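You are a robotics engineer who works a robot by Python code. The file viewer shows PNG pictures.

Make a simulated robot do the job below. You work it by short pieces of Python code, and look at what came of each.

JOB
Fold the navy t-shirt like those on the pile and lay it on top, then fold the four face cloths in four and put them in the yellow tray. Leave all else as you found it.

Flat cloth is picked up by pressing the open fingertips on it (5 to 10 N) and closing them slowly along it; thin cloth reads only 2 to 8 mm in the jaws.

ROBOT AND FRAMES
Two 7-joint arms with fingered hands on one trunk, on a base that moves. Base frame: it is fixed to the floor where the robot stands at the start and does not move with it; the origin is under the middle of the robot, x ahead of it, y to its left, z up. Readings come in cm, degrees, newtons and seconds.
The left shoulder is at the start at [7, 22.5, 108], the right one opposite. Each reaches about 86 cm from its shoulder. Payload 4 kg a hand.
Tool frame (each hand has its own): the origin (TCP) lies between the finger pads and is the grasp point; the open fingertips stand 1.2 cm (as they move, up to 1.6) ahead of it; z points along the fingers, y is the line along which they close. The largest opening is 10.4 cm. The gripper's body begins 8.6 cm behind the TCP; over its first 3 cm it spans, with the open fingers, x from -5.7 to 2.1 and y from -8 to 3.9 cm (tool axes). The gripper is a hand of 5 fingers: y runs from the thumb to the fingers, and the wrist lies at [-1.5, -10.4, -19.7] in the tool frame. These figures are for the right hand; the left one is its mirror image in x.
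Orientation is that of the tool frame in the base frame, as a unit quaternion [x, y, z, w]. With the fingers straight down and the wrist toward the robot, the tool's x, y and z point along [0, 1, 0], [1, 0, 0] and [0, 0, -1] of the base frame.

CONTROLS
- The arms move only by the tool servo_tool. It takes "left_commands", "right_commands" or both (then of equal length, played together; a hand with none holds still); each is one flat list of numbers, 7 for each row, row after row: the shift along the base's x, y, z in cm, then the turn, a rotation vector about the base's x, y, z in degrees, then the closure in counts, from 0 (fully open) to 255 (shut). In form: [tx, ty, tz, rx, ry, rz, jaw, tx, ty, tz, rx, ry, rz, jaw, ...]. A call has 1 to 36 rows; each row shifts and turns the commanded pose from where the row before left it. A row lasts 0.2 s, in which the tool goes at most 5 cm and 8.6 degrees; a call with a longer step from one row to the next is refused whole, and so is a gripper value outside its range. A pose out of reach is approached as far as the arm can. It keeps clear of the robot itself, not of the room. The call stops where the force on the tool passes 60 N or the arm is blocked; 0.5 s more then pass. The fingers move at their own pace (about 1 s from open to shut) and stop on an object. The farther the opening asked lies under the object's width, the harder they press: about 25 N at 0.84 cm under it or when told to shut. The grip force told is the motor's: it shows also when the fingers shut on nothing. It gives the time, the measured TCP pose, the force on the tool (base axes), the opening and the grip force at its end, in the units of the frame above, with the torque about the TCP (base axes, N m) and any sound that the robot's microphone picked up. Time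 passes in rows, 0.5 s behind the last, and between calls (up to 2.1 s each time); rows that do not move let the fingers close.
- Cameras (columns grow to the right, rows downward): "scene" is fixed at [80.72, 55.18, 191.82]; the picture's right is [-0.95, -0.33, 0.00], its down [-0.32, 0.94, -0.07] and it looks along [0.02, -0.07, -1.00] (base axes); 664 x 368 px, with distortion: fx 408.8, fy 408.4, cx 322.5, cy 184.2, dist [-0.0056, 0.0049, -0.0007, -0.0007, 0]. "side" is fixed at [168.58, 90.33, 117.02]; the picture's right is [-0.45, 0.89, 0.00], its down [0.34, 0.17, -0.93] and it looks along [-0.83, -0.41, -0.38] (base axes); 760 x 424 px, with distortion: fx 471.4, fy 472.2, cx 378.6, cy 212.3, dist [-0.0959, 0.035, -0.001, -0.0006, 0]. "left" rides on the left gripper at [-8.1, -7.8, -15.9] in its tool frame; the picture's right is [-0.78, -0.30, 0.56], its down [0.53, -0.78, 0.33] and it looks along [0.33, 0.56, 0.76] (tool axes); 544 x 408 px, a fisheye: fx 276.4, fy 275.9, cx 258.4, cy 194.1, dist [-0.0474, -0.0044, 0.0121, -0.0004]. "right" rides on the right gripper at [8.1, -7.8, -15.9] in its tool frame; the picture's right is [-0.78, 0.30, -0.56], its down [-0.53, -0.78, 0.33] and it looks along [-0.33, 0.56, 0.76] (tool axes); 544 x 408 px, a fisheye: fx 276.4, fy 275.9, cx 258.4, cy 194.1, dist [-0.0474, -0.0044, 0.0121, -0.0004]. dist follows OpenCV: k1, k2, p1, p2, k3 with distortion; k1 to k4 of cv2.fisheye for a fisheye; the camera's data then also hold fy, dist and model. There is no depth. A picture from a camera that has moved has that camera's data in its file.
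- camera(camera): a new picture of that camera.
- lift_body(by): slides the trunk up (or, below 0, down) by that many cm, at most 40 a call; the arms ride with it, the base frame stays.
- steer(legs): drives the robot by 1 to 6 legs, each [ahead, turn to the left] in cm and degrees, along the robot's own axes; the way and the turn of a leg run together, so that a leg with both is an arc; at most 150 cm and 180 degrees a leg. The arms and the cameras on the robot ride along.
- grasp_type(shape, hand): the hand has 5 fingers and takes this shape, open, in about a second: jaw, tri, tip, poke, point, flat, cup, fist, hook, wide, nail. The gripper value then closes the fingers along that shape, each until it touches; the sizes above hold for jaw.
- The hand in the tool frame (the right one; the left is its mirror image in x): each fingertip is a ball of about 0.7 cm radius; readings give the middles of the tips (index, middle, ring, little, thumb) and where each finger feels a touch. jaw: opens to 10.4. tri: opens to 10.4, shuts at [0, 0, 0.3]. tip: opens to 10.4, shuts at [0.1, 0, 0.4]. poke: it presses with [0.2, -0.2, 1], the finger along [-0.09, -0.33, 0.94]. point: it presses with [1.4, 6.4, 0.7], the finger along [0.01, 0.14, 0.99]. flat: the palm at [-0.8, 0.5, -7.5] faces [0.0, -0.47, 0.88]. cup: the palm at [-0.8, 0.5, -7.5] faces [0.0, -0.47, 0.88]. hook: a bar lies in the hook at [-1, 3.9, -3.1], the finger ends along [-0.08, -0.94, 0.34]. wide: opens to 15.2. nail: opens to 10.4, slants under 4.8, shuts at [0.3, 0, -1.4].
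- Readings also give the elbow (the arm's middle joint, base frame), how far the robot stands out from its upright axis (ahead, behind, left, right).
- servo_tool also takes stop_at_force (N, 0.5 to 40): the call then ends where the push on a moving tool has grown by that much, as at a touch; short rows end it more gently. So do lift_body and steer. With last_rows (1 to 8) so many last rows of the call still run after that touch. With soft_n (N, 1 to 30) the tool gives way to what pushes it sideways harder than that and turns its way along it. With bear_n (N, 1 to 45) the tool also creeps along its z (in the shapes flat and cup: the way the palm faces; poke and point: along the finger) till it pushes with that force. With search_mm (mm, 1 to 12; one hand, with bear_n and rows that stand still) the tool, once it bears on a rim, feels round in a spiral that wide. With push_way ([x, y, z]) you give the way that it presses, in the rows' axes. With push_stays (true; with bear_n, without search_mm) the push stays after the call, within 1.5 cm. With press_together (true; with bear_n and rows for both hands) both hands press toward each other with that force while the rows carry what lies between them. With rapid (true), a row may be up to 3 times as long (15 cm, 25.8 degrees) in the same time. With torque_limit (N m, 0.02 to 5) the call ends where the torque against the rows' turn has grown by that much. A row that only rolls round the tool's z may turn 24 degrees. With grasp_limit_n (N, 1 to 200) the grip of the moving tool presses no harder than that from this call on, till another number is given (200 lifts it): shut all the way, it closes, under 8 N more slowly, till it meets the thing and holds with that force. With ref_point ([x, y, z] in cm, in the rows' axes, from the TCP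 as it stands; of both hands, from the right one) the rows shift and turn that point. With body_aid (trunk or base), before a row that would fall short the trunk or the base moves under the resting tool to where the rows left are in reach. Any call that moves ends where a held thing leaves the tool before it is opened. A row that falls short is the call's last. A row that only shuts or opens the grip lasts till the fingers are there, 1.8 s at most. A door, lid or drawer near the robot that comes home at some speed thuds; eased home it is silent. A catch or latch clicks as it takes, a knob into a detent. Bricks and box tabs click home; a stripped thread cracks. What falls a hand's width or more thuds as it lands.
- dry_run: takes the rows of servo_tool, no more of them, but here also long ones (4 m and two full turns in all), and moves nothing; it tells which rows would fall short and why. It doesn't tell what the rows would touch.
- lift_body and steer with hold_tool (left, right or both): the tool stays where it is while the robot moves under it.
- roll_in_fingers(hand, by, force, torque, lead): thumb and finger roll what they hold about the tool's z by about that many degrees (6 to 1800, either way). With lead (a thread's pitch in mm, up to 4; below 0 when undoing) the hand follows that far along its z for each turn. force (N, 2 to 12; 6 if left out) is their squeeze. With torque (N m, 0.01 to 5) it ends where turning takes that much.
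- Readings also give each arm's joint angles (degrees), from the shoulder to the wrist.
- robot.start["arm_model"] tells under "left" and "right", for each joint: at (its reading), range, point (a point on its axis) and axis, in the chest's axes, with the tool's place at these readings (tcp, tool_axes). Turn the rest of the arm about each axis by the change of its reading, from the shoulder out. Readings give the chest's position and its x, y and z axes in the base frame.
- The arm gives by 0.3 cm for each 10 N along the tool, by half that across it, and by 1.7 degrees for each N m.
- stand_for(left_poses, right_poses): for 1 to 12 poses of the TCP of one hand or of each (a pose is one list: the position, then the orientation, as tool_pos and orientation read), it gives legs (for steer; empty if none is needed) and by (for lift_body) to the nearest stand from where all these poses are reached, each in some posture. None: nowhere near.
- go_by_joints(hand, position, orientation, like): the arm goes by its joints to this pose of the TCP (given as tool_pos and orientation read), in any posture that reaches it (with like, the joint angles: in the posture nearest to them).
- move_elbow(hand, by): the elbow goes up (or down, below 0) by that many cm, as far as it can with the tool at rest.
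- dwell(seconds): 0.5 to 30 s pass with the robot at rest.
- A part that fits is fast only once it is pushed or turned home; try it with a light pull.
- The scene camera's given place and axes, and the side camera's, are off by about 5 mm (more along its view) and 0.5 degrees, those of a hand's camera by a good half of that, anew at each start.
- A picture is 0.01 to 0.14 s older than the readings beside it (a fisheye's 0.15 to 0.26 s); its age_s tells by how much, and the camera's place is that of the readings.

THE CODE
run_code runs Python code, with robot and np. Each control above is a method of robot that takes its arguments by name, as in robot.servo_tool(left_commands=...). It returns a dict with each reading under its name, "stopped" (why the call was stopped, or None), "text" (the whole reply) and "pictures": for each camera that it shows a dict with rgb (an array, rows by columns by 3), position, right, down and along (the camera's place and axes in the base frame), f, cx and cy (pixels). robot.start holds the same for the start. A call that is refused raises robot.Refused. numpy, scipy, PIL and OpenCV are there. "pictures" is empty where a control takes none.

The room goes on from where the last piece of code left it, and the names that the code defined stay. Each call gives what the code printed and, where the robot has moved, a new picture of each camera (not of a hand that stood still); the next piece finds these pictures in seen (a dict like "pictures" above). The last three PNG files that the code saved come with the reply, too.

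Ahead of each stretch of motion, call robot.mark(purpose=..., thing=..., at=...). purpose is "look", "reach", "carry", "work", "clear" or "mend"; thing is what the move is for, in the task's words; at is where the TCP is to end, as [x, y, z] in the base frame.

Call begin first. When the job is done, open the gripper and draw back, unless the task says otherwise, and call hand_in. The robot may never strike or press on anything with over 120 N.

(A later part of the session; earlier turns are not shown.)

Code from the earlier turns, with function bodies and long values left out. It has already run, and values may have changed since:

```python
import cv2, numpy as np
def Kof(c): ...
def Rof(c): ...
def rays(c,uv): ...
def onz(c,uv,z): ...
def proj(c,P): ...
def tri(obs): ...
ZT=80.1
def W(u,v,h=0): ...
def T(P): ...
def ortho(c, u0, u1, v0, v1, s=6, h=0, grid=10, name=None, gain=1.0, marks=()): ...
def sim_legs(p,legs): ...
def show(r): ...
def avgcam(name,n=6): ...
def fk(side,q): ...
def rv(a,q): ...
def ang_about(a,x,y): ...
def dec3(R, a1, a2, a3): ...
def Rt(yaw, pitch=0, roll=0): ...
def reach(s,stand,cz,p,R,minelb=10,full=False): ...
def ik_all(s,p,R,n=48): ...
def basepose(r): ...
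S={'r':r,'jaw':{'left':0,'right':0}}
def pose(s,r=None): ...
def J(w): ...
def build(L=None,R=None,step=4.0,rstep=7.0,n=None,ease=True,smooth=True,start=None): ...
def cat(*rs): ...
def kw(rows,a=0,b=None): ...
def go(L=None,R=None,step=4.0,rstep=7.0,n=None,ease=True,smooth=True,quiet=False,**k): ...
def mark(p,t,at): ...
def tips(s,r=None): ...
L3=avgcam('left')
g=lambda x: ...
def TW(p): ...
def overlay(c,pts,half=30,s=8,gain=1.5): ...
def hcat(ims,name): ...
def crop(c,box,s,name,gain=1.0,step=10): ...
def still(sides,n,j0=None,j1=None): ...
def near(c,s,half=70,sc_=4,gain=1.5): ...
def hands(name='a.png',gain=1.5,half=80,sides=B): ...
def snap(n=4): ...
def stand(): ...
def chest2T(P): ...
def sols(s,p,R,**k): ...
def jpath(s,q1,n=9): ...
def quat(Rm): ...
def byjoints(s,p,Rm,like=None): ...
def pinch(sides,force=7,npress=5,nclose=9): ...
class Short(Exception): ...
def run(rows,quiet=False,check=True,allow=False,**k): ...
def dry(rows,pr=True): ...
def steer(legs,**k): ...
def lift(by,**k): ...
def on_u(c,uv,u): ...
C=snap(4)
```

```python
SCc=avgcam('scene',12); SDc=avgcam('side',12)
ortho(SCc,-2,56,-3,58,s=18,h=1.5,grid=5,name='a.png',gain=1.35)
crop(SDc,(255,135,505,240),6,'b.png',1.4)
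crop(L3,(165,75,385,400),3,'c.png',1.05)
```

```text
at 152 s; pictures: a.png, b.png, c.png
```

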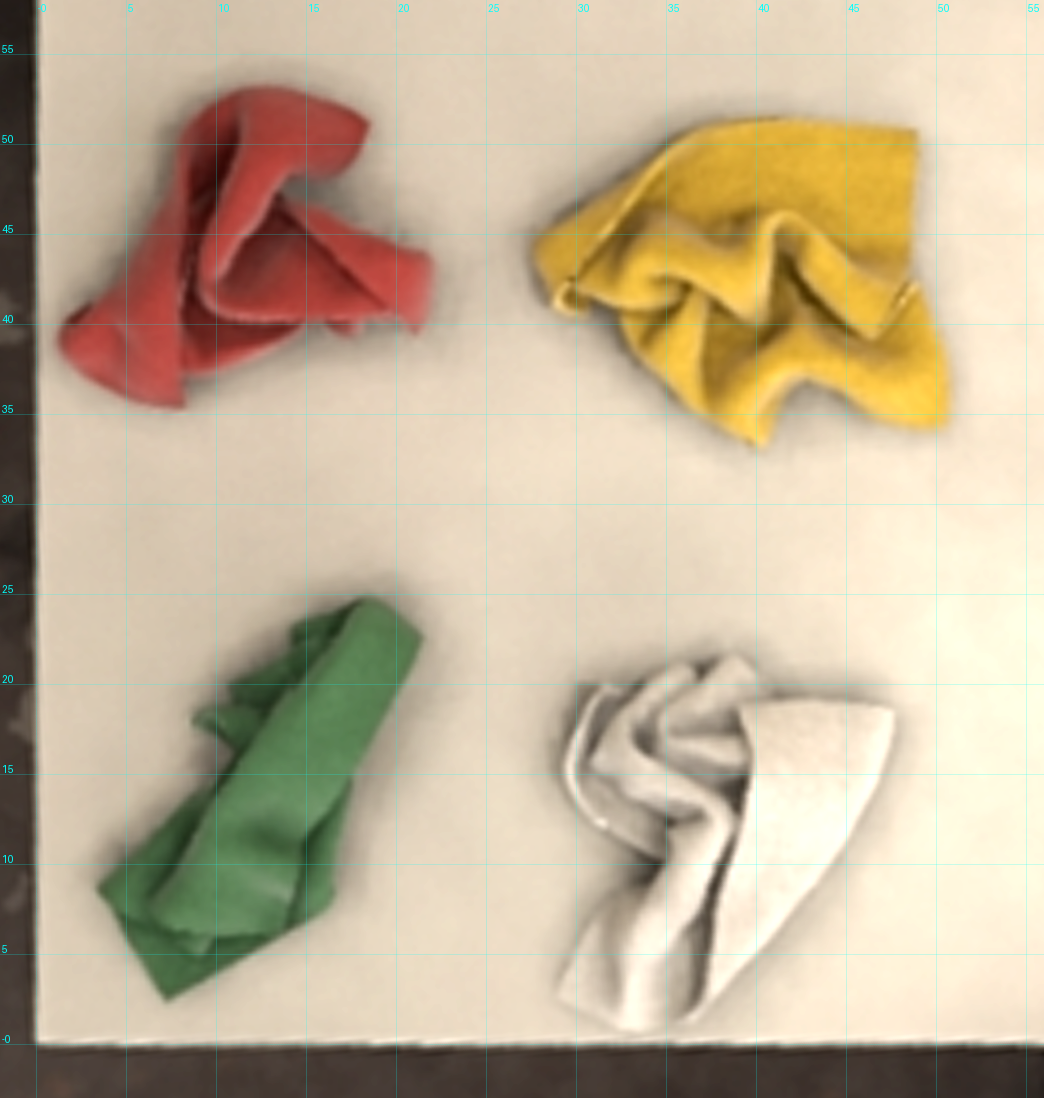

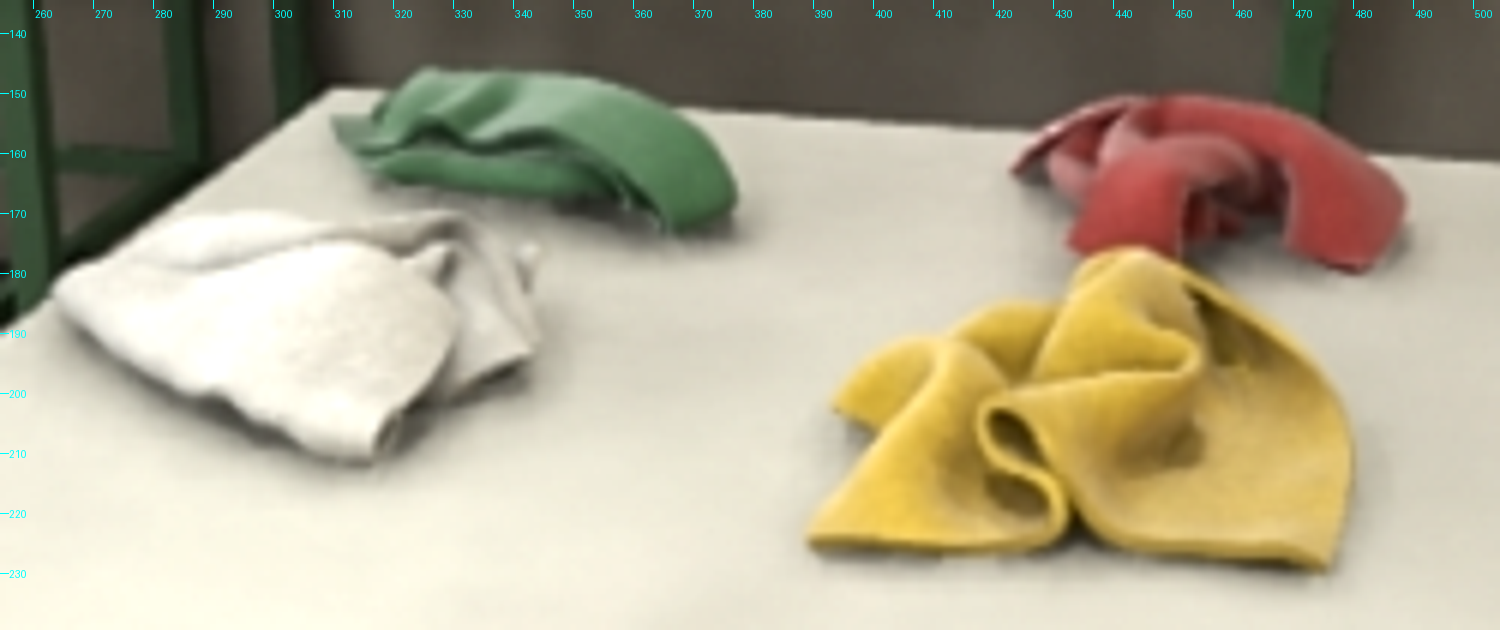

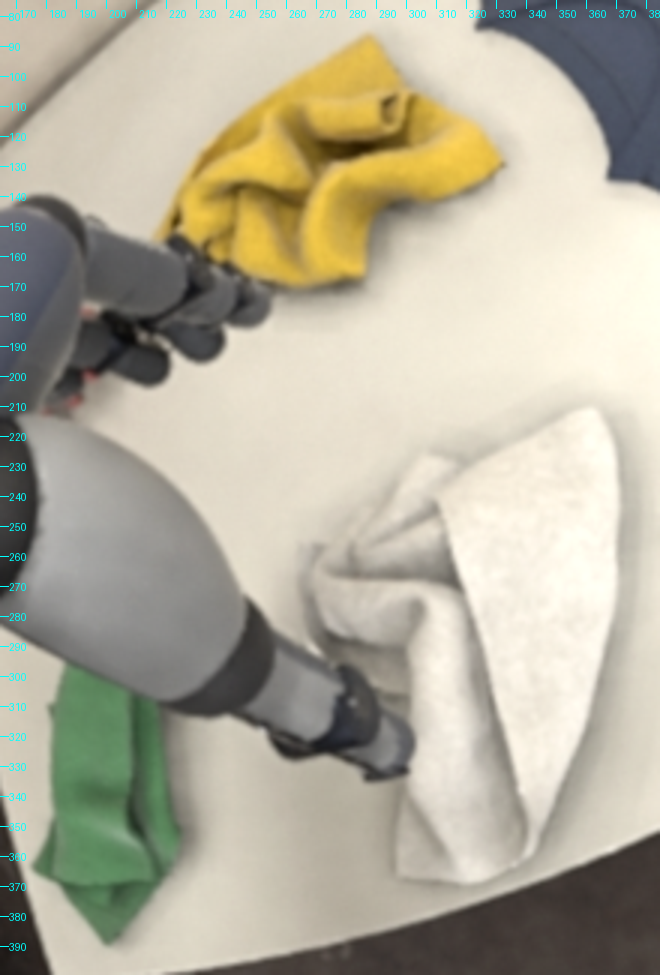

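```python
for n,a,b in [('Y1',(49,50.8),(475.5,229)),('Y2',(50.6,34.2),(389,225))]:
    uv=proj(SCc,W(*a,1.5))[0]; X,e=tri([(SCc,uv),(SDc,b)]); print(n,T(X),e)
mark('reach','yellow face cloth',(49,36,1.2))
bp=basepose(S['r']); legs=[[-11.5-bp[1],2*(90-bp[2])]]; print(sim_legs(bp,legs))
r=steer([[-11.5-bp[1],90-bp[2]]])
r=lift(-8)
```

```text
Y1 [49.12 50.88  0.29] [0.07, 0.07]
Y2 [50.72 34.29  0.26] [0.14, 0.14]
[100.29 -11.5   91.72]
t 154.7 stopped None base [100.7  -11.55  89.82] chest z 124.07
  left uvh [82.67 42.92 25.97] F [-0.9, -0.9, 0.9] w 4.9 gf 0.1 q [78.4, 55.6, -72.1, 110.4, 74.3, -65.3, 20.5] elb [52.17 15.37 40.5 ]
  right uvh [153.26  35.9   25.89] F [1.6, -1.2, 0.0] w 4.97 gf 0.0 q [81.8, 92.7, -79.2, 92.4, 105.8, -58.4, -26.2] elb [156.3   -4.38  44.3 ]
t 156.2 stopped None base [100.71 -11.73  89.8 ] chest z 116.15
  left uvh [82.72 42.82 18.16] F [1.2, -1.6, -0.7] w 4.9 gf 0.1 q [78.2, 55.5, -71.7, 110.3, 74.2, -65.4, 20.4] elb [52.17 15.37 32.5 ]
  right uvh [153.32  35.69  18.05] F [-0.1, 0.8, 0.1] w 4.97 gf 0.0 q [84.3, 92.7, -81.6, 92.4, 105.7, -58.6, -26.3] elb [156.29  -4.48  36.3 ]
at 156 s; pictures: scene, right, left, side
```

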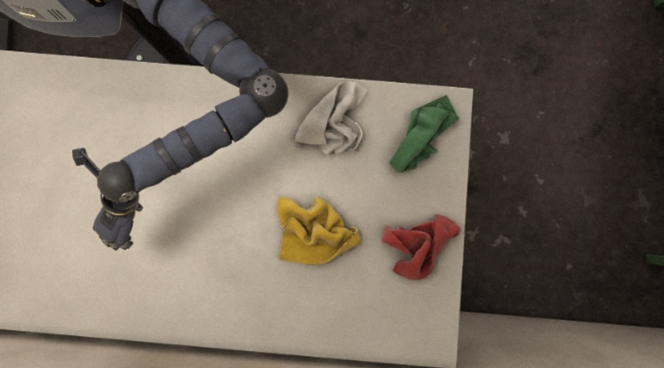

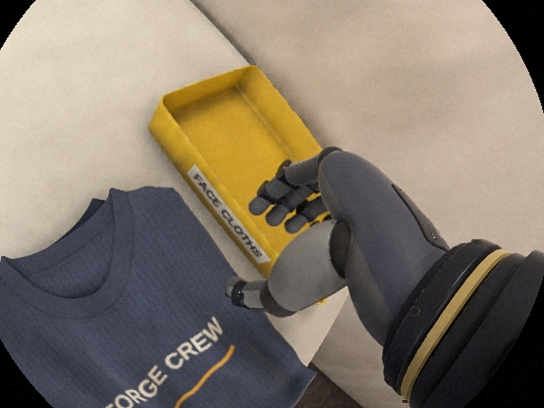

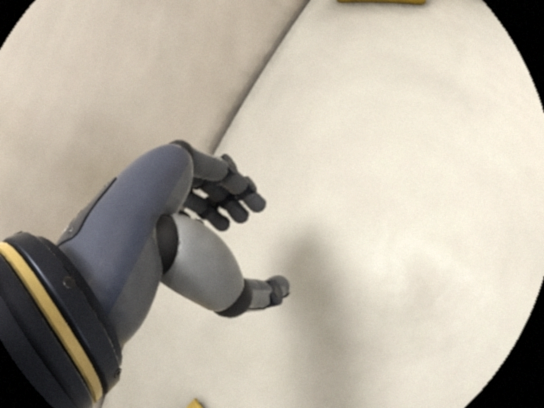

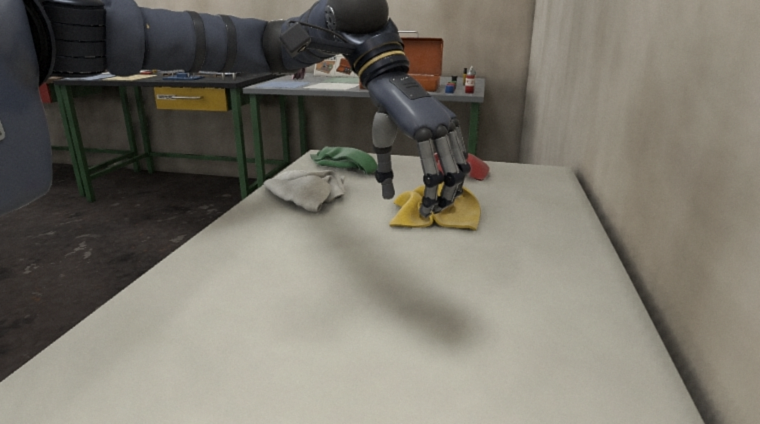

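```python
def dirv(a): return np.array([np.cos(np.radians(a)),np.sin(np.radians(a))])
def tipview(s,c=None,half=12,sc_=30,h=.3,gain=1.2,center=None):
    c=c or avgcam(s,3); p=pose(s)[0] if center is None else center
    return ortho(c,p[0]-half,p[0]+half,p[1]-half,p[1]+half,s=sc_,h=h,grid=2,gain=gain,marks=tips(s)[:,:2])
mark('reach','yellow face cloth',(48.6,36.7,1.2))
r=go(L=[((56,37,15),Rt(125,2),J(3)),((48.6,36.7,6.5),Rt(140,2.5))],R=[((135,33,20),Rt(110),J(3)),((126,30,20),Rt(110))])
hcat([tipview('left'),ortho(avgcam('scene',4),36.6,60.6,24.7,48.7,s=30,h=.3,grid=2,gain=1.2,marks=tips('left')[:,:2])],'a.png')
```

```text
t 159.7 stopped None base [100.71 -11.7   89.8 ] chest z 116.15
  left uvh [48.61 36.69  6.38] F [2.0, 1.2, -1.2] w 2.93 gf 0.0 q [58.1, 84.0, -74.5, 107.9, 40.8, -69.3, 87.5] elb [45.67  0.31 33.7 ]
  right uvh [125.94  30.05  19.91] F [0.4, 0.2, 0.2] w 2.95 gf 0.0 q [82.1, 81.0, -73.2, 137.7, 72.9, -67.4, 39.9] elb [155.57   2.1   35.7 ]
at 160 s; pictures: scene, right, left, side, a.png
```

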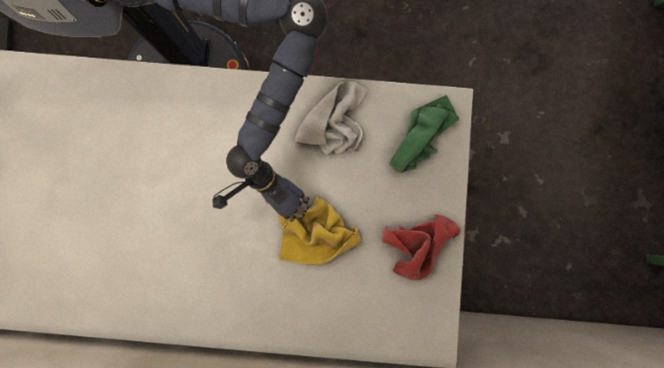

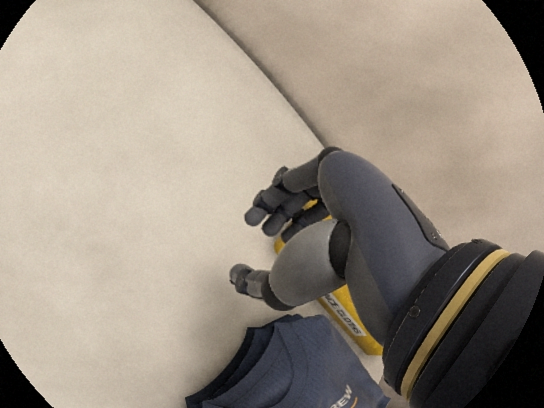

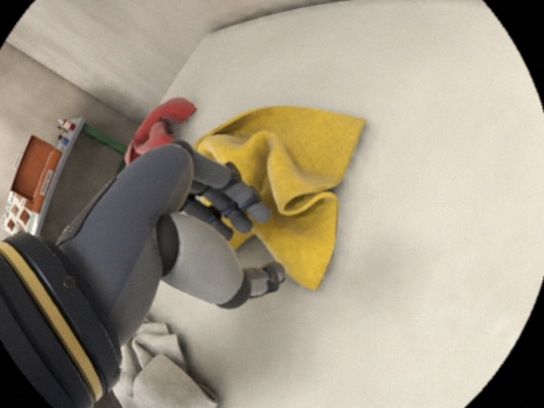

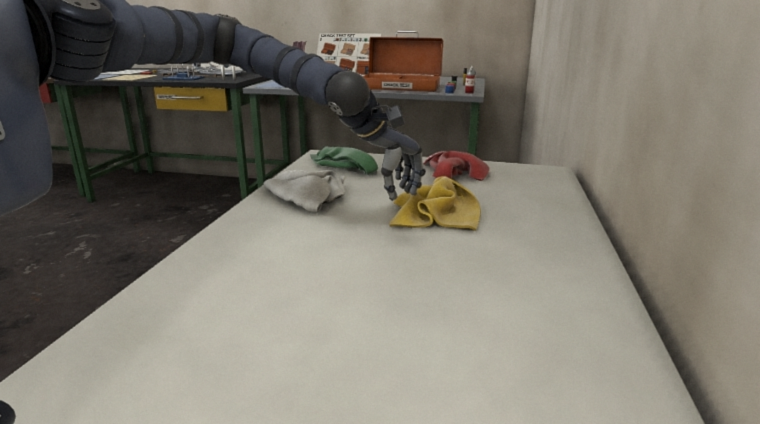

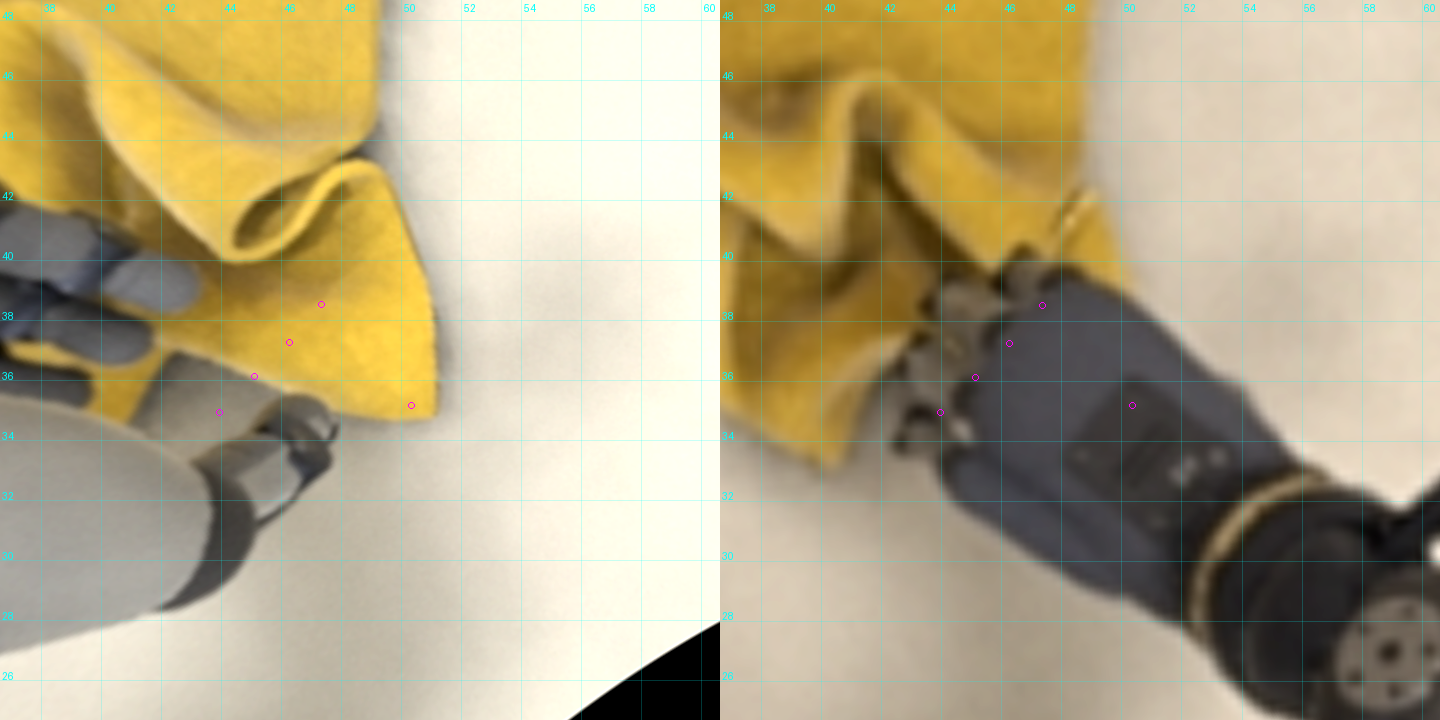

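```python
OFF={'left':(-2,-2.5),'right':(-2,1)}
def avgcam(name,n=4):
    ims=[];c=None
    for i in range(n):
        c=robot.camera(camera=name)['pictures'][name]; ims.append(c['rgb'].astype(float))
    c=dict(c); c['rgb']=np.clip(np.mean(ims,0),0,255).astype(np.uint8)
    if name in OFF: c['cx']+=OFF[name][0]; c['cy']+=OFF[name][1]
    return c
mark('reach','yellow face cloth',(48.4,36.4,1.2))
r=go(L=[((48.4,36.4,1.8),Rt(150,2.5))],step=2,quiet=True)
r=pinch(['left'],force=7,npress=5,nclose=6)
print(r['left_fingertips'])
hands(sides=['left'],gain=1.1)
```

```text
t 164.7 stopped None base [100.79 -11.79  89.81] chest z 116.08
  left uvh [48.22 36.55  1.2 ] F [1.3, -0.8, 7.8] w 0.72 gf 24.9 q [58.3, 78.7, -82.0, 103.0, 35.8, -71.4, 101.2] elb [46.31  2.83 31.8 ]
  right uvh [126.01  29.99  19.89] F [0.6, -0.6, 0.3] w 2.95 gf 0.1 q [82.2, 81.0, -73.2, 137.7, 73.0, -67.4, 39.8] elb [155.57   2.1   35.6 ]
[[-0.97, 1.08, 0.32], [1.11, 0.92, 0.22], [2.8, 0.54, 0.03], [4.19, 0.83, -1.16], [-0.39, -0.45, 0.14]]
at 165 s; pictures: scene, left, side, a.png
```

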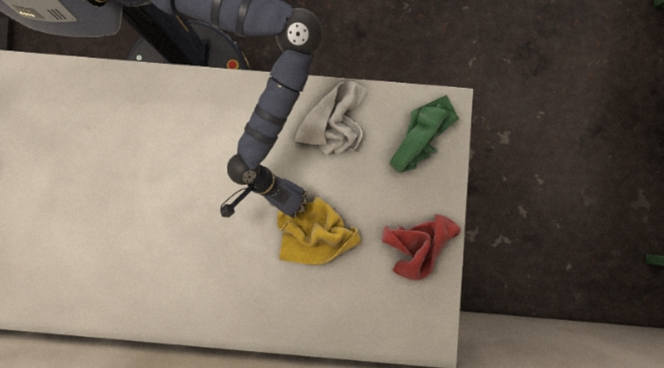

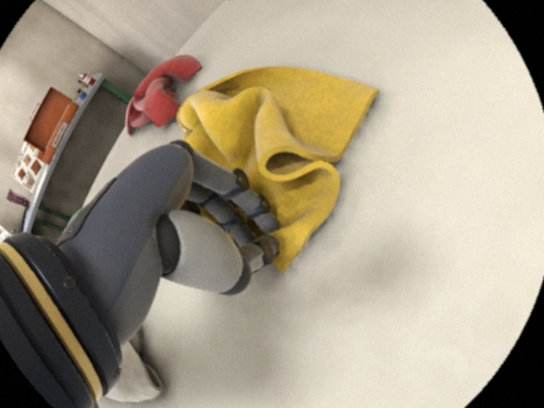

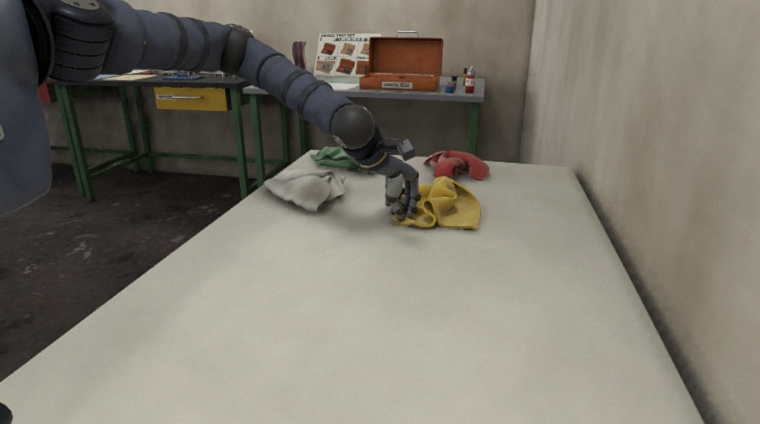

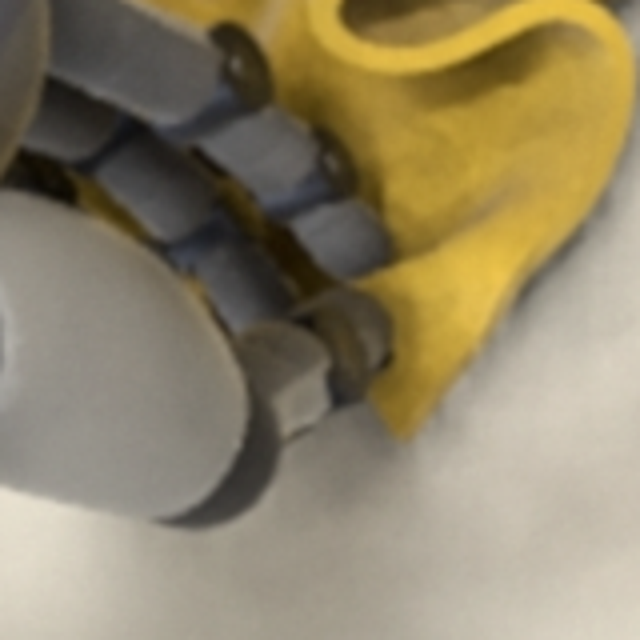

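```python
mark('carry','yellow face cloth',(90,28,9))
r=go(L=[((51,38,7),Rt(146,2)),((76,52,13),Rt(115)),((97,57,15),Rt(90)),((101,45,13),Rt(75)),((90,28,9),Rt(70))],step=3.5)
def top(u0=60,u1=125,v0=10,v1=72,s=16,h=.5,name='a.png',gain=1.25,marks=()):
    c=avgcam('scene',4); return ortho(c,u0,u1,v0,v1,s=s,h=h,grid=5,name=name,gain=gain,marks=marks)
top()
```

```text
>> ['stopped in row 6 (left hand): the held thing left the tool; the commanded pose is now the measured one']
t 166.2 stopped stopped in row 6 (left hand): the held thing left the tool; the commanded pose is now the measured one base [100.55 -11.83  89.81] chest z 116.08
  left uvh [53.26 39.12  7.88] F [2.7, 0.7, -1.1] w 0.05 gf 25.1 q [63.8, 76.4, -75.3, 108.2, 42.1, -79.9, 90.4] elb [46.58  4.31 32.2 ]
  right uvh [125.8   29.96  19.97] F [0.3, -0.4, 0.2] w 2.95 gf 0.1 q [82.2, 81.0, -73.2, 137.7, 73.0, -67.4, 39.8] elb [155.57   2.1   35.6 ]
at 166 s; pictures: scene, left, side, a.png
```

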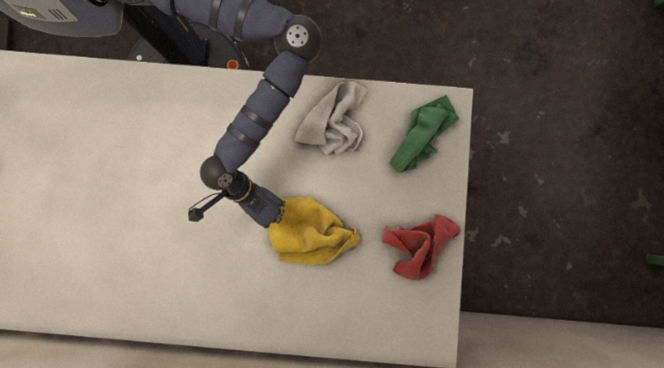

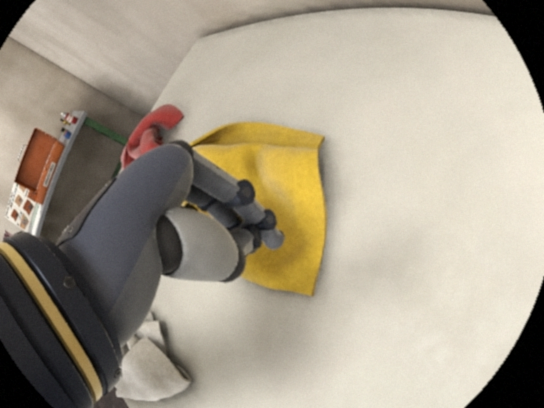

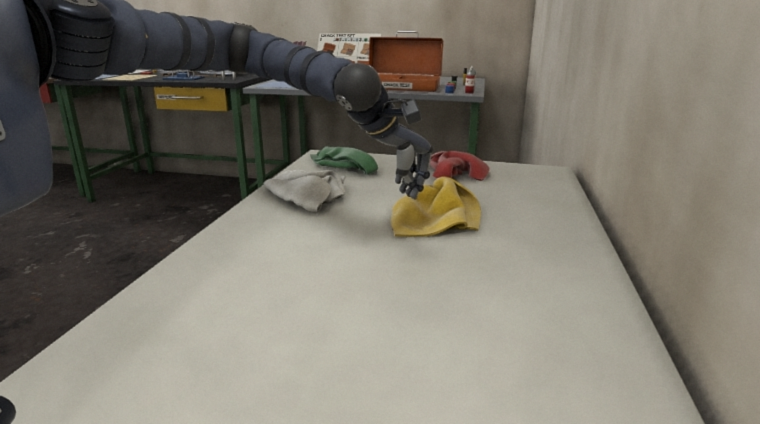

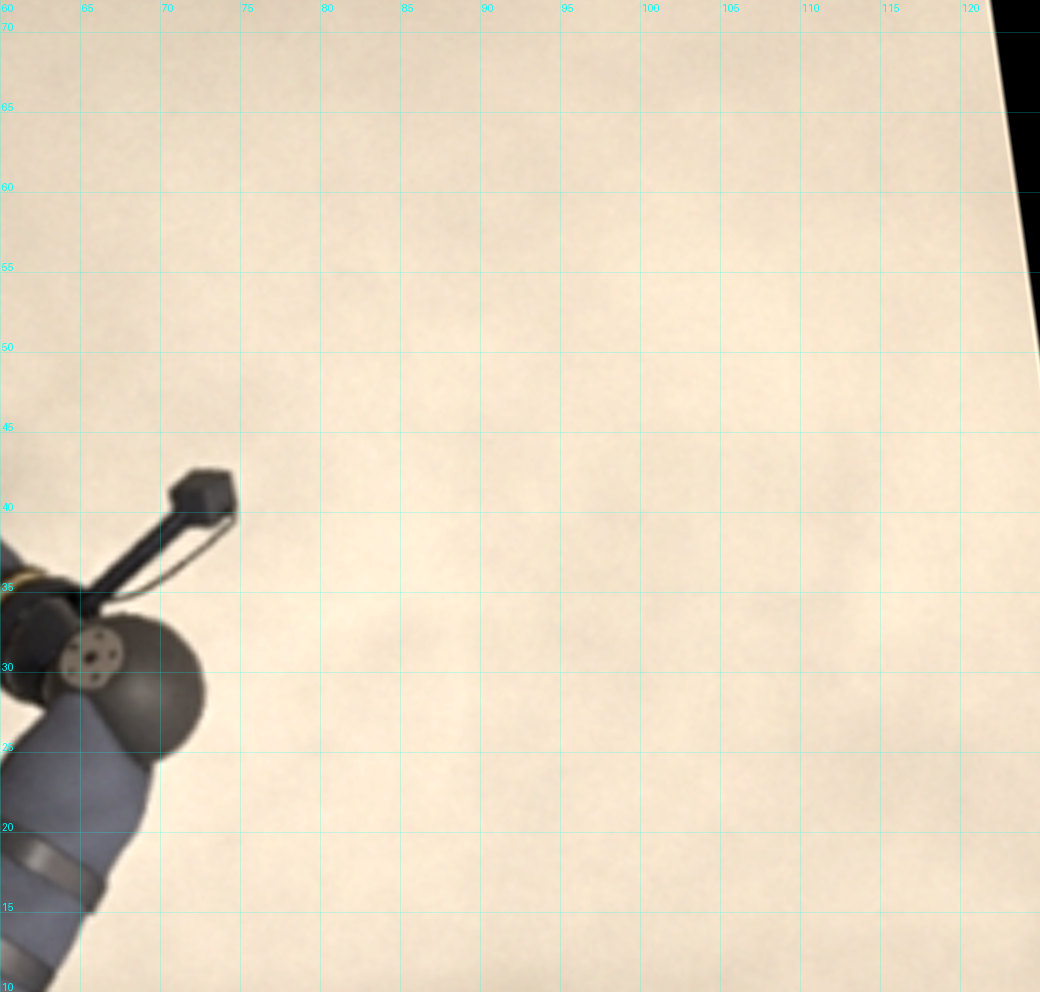

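```python
print(S['r']['text'])
hands(sides=['left'],gain=1.1,name='b.png')
top(25,70,22,60,s=22)
```

```text
clock: 166.2
left_tool_pos: [94.84, 60.19, 87.98]
left_orientation: [-0.548, 0.837, 0.009, -0.007]
left_ft_force: [2.7, 0.7, -1.1]
left_torque: [-0.15, 0.53, 0.23]
left_grip_width: 0.05
left_grip_force: 25.1
left_shape: jaw
left_fingertips: [[-0.61, -0.14, 0.09], [1.06, 0.44, 0.25], [2.74, 0.3, 0.01], [4.35, 0.48, -1.2], [0.12, 1.14, -0.53]]
left_joint angles: [63.8, 76.4, -75.3, 108.2, 42.1, -79.9, 90.4]
left_elbow: [96.9, 24.8, 112.3]
right_tool_pos: [167.41, 69.1, 100.07]
right_orientation: [-0.295, 0.956, 0.002, 0.0]
right_ft_force: [0.3, -0.4, 0.2]
right_torque: [-0.03, 0.09, 0.1]
right_grip_width: 2.95
right_grip_force: 0.1
right_shape: jaw
right_fingertips: [[0.59, 2.18, 0.38], [-1.08, 2.29, 0.33], [-2.69, 2.27, -0.09], [-4.31, 2.48, -1.22], [0.07, -2.32, 0.25]]
right_joint angles: [82.2, 81.0, -73.2, 137.7, 73.0, -67.4, 39.8]
right_elbow: [203.1, 49.4, 115.7]
left joints allow a turn about the tool's z of: [220.0, -100.0]
trunk travel left (down, up): [-65.6, 28.4]
robot x, y, heading: [153.32, 22.49, 104.2]
stands out: [55.0, 27.0, 61.0, 62.0]
chest position: [153.18, 22.4, 116.08]
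chest axes: [[-0.2421, 0.9702, 0.0011], [-0.9702, -0.2421, -0.0014], [-0.0011, -0.0014, 1.0]]
stopped in row 6 (left hand): the held thing left the tool; the commanded pose is now the measured one
at 166 s; pictures: b.png, a.png
```

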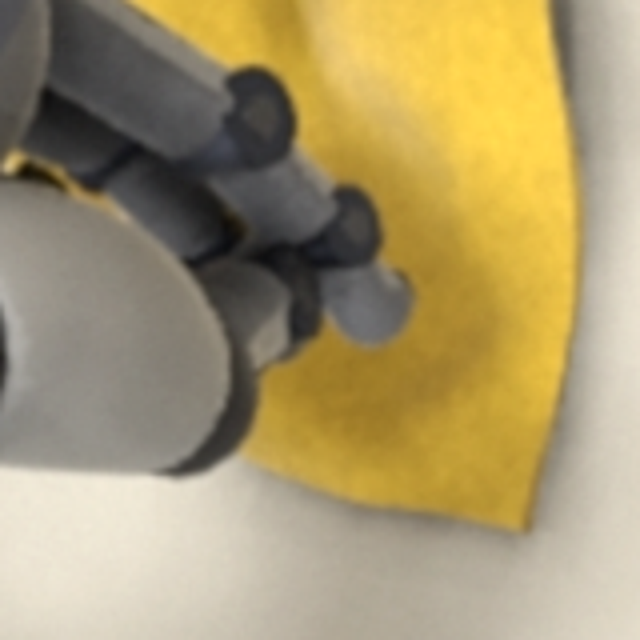

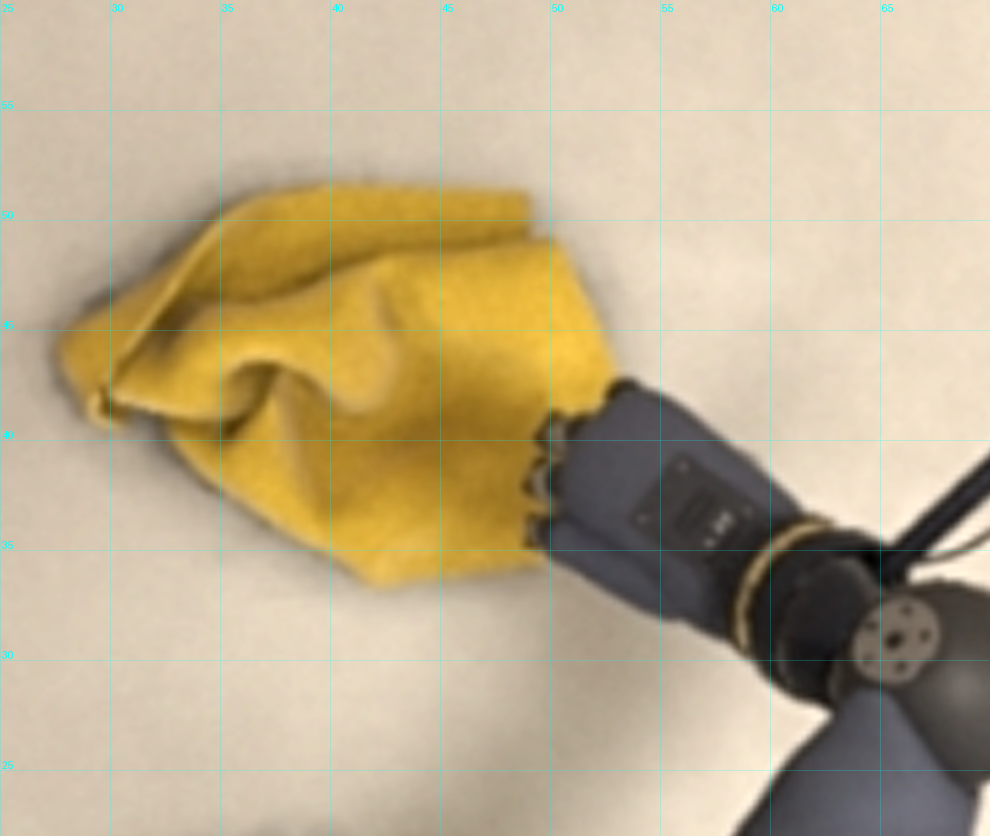

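```python
c=avgcam('left',4)
P=T(onz(c,[(312,295.5),(324,230),(250,283)],ZT+.3)); print(P)
cor=P[0,:2]; tcp=cor+4.2*dirv(138)
print(tcp)
mark('mend','yellow face cloth',(*tcp,1.2))
r=go(L=[((*(tcp+[.5,.3]),5.5),Rt(146,2),J(5)),((*tcp,4.0),Rt(146,2.5),J(5))],n=5)
hcat([tipview('left')],'a.png')
```

```text
[[55.58 36.36  0.3 ]
 [53.69 42.26  0.3 ]
 [48.86 34.15  0.3 ]]
[52.46 39.17]
t 167.8 stopped None base [100.68 -11.71  89.8 ] chest z 116.08
  left uvh [52.48 39.24  3.98] F [3.2, 1.0, -1.4] w 4.97 gf 0.0 q [59.7, 74.2, -76.9, 105.0, 37.3, -78.2, 96.8] elb [47.07  5.01 30.9 ]
  right uvh [125.93  30.06  19.89] F [0.9, -1.3, 0.2] w 2.95 gf 0.1 q [82.2, 81.0, -73.2, 137.7, 73.0, -67.4, 39.8] elb [155.57   2.1   35.6 ]
at 168 s; pictures: scene, left, side, a.png
```

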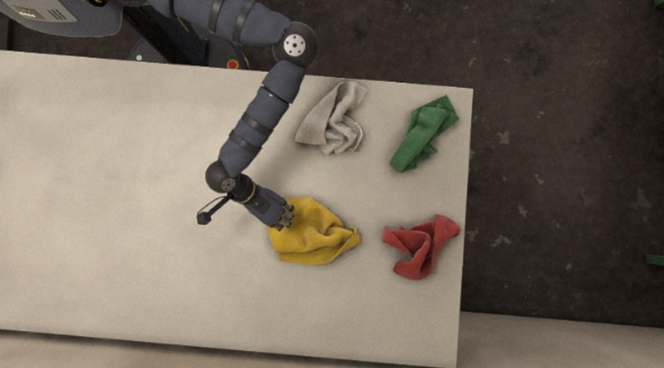

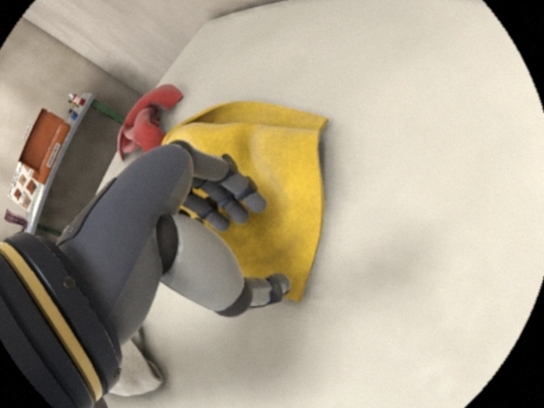

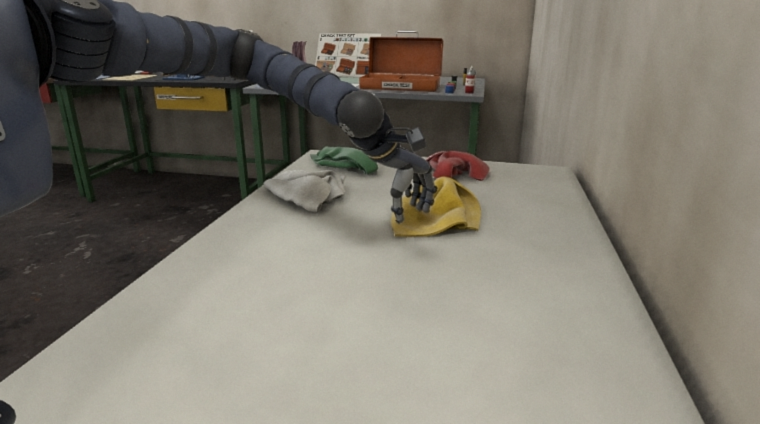

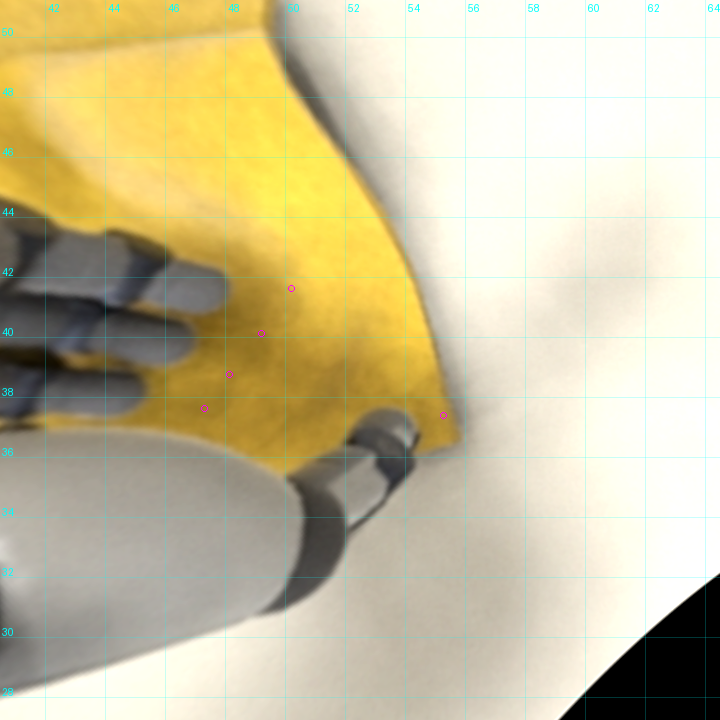

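```python
def pinch(sides,force=7,npress=5,nclose=9,lim=12):
    return run(cat(still(sides,npress),still(sides,nclose,None,255),still(sides,2,255,255)),bear_n=force,grasp_limit_n=lim)
mark('mend','yellow face cloth',(51.7,38.6,1.2))
r=go(L=[((51.7,38.6,1.8),Rt(155,2.5))],step=2,quiet=True)
r=pinch(['left'],force=8,npress=5,nclose=9)
print(r['left_fingertips'])
hands(sides=['left'],gain=1.1)
```

```text
t 173.2 stopped None base [100.79 -11.81  89.8 ] chest z 116.08
  left uvh [51.59 38.66  1.09] F [3.4, 1.1, 8.4] w 1.51 gf 11.8 q [56.4, 71.3, -77.2, 101.2, 35.3, -80.8, 105.4] elb [47.65  6.1  29.5 ]
  right uvh [126.02  29.96  19.89] F [1.2, -0.2, -0.6] w 2.95 gf 0.1 q [82.2, 81.0, -73.2, 137.7, 73.0, -67.4, 39.8] elb [155.57   2.1   35.6 ]
[[-0.6, 1.32, 0.29], [1.1, 1.44, 0.29], [2.74, 1.27, -0.03], [4.26, 1.29, -1.18], [-0.06, -0.54, 0.04]]
at 173 s; pictures: scene, left, side, a.png
```

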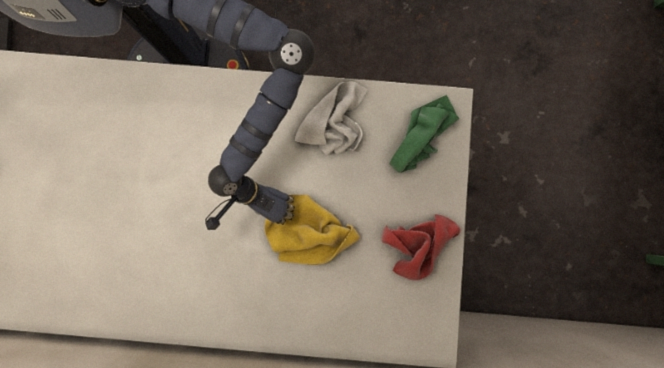

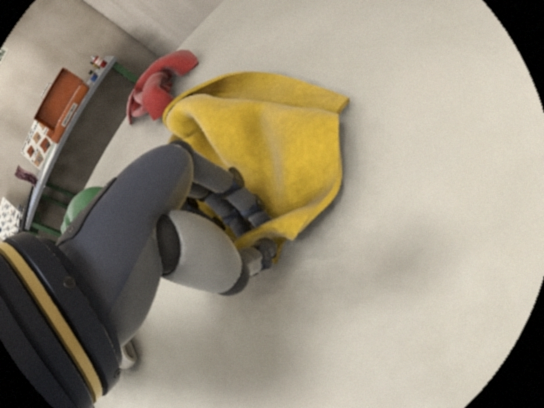

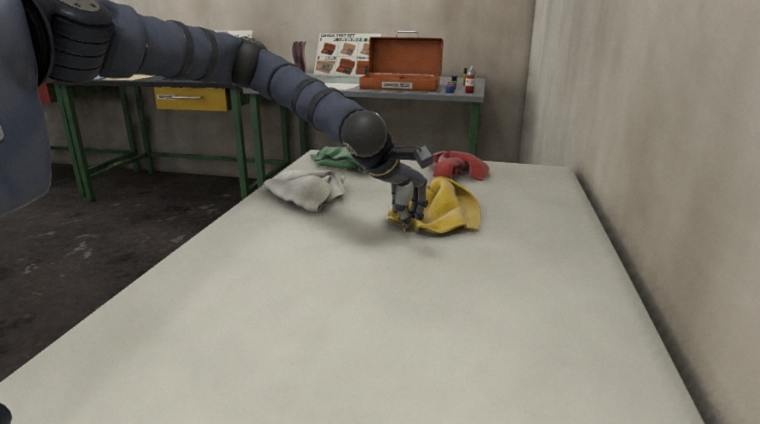

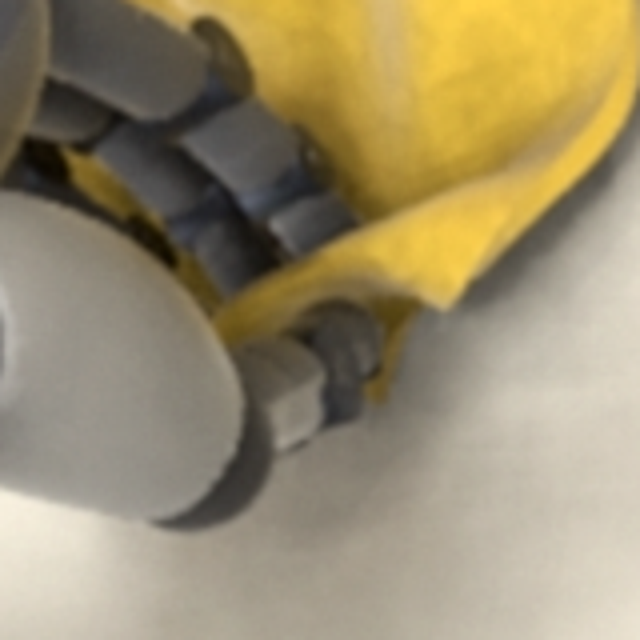

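```python
mark('carry','yellow face cloth',(90,28,9))
rows=build(L=[((51.8,38.7,3),Rt(155,2))],n=3,ease=False)
st={'left':(np.array([51.8,38.7,3]),Rt(155,2),255)}
rows=cat(rows,build(L=[((56,41,8),Rt(147,2)),((77,52,13),Rt(115)),((97,57,15),Rt(90)),((101,45,13),Rt(75)),((90,28,9),Rt(70))],step=3.3,start=st))
r=run(rows); print(r['left_fingertips'])
top()
```

```text
t 179.9 stopped None base [100.71 -11.69  89.8 ] chest z 116.15
  left uvh [90.02 27.88  8.43] F [1.1, -2.0, -0.1] w 1.18 gf 12.2 q [65.0, 50.1, -83.2, 140.4, 35.6, -81.2, 70.4] elb [54.2 16.1 26.7]
  right uvh [125.95  30.05  19.87] F [0.3, -1.7, 1.6] w 2.95 gf 0.1 q [82.1, 81.1, -73.3, 137.7, 72.9, -67.3, 39.9] elb [155.57   2.1   35.7 ]
[[-0.53, 1.3, 0.34], [1.13, 1.14, 0.3], [2.8, 0.89, 0.0], [4.27, 0.99, -1.21], [-0.3, -0.45, 0.12]]
at 180 s; pictures: scene, left, side, a.png
```

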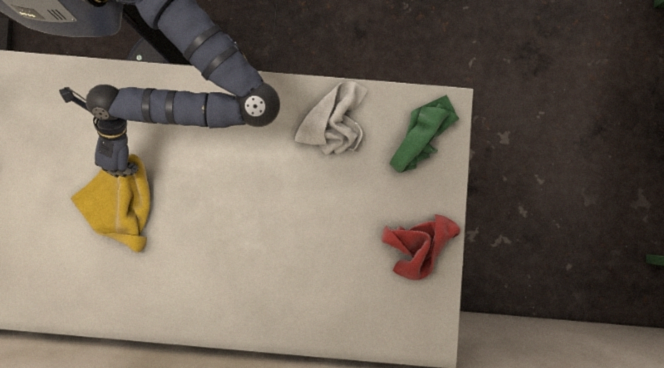

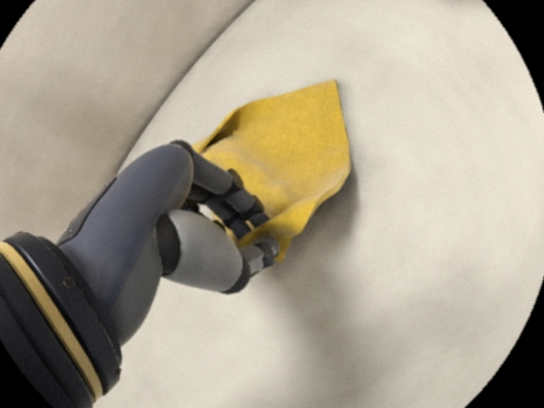

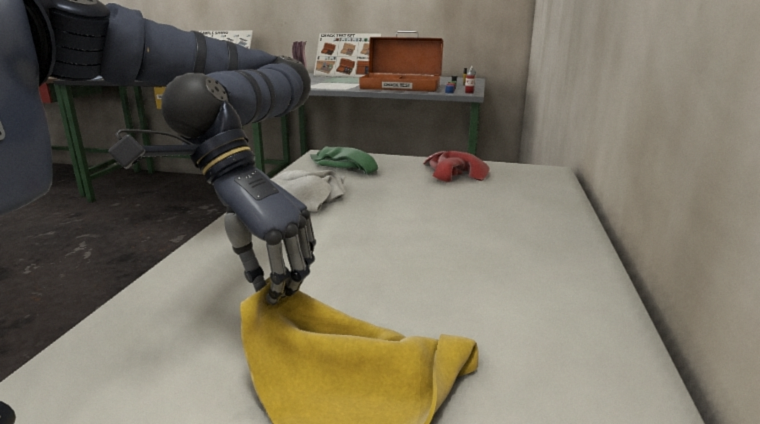

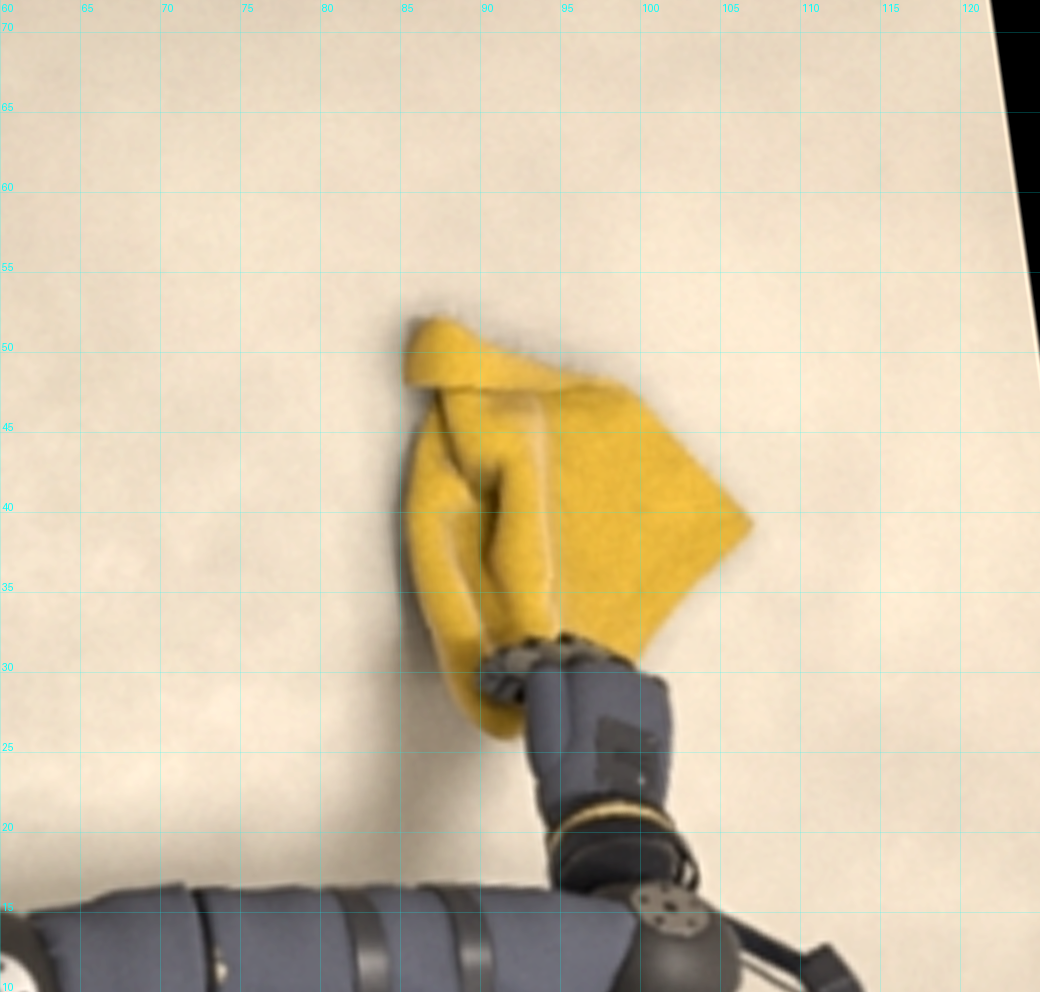

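```python
def corner_tcp(cor,diag,yaw,inset=1.1,w=5,thumb=True):
    p=np.array(cor[:2])+inset*dirv(diag); half=w/2+.8
    return p+half*dirv(yaw) if thumb else p-half*dirv(yaw)
tcp=corner_tcp((107.1,39.3),178,163); print(tcp)
mark('reach','yellow face cloth',(*tcp,1.2))
r=go(R=[((108,39,11),Rt(155,2),J(5)),((*tcp,4.0),Rt(163,2.5),J(5))],step=3.5)
hcat([tipview('right')],'a.png')
```

```text
[102.84  40.3 ]
t 182.7 stopped None base [100.68 -11.69  89.8 ] chest z 115.96
  left uvh [90.07 27.96  8.35] F [-1.1, -1.2, 0.1] w 1.18 gf 11.6 q [65.2, 49.8, -83.1, 140.3, 36.1, -81.5, 70.3] elb [54.35 16.26 26.5 ]
  right uvh [102.79  40.37   3.99] F [1.6, 0.3, 0.7] w 4.9 gf 0.0 q [68.5, 34.0, -82.9, 95.7, 82.0, -48.2, -16.2] elb [140.1   21.69  25.7 ]
at 183 s; pictures: scene, right, side, a.png
```

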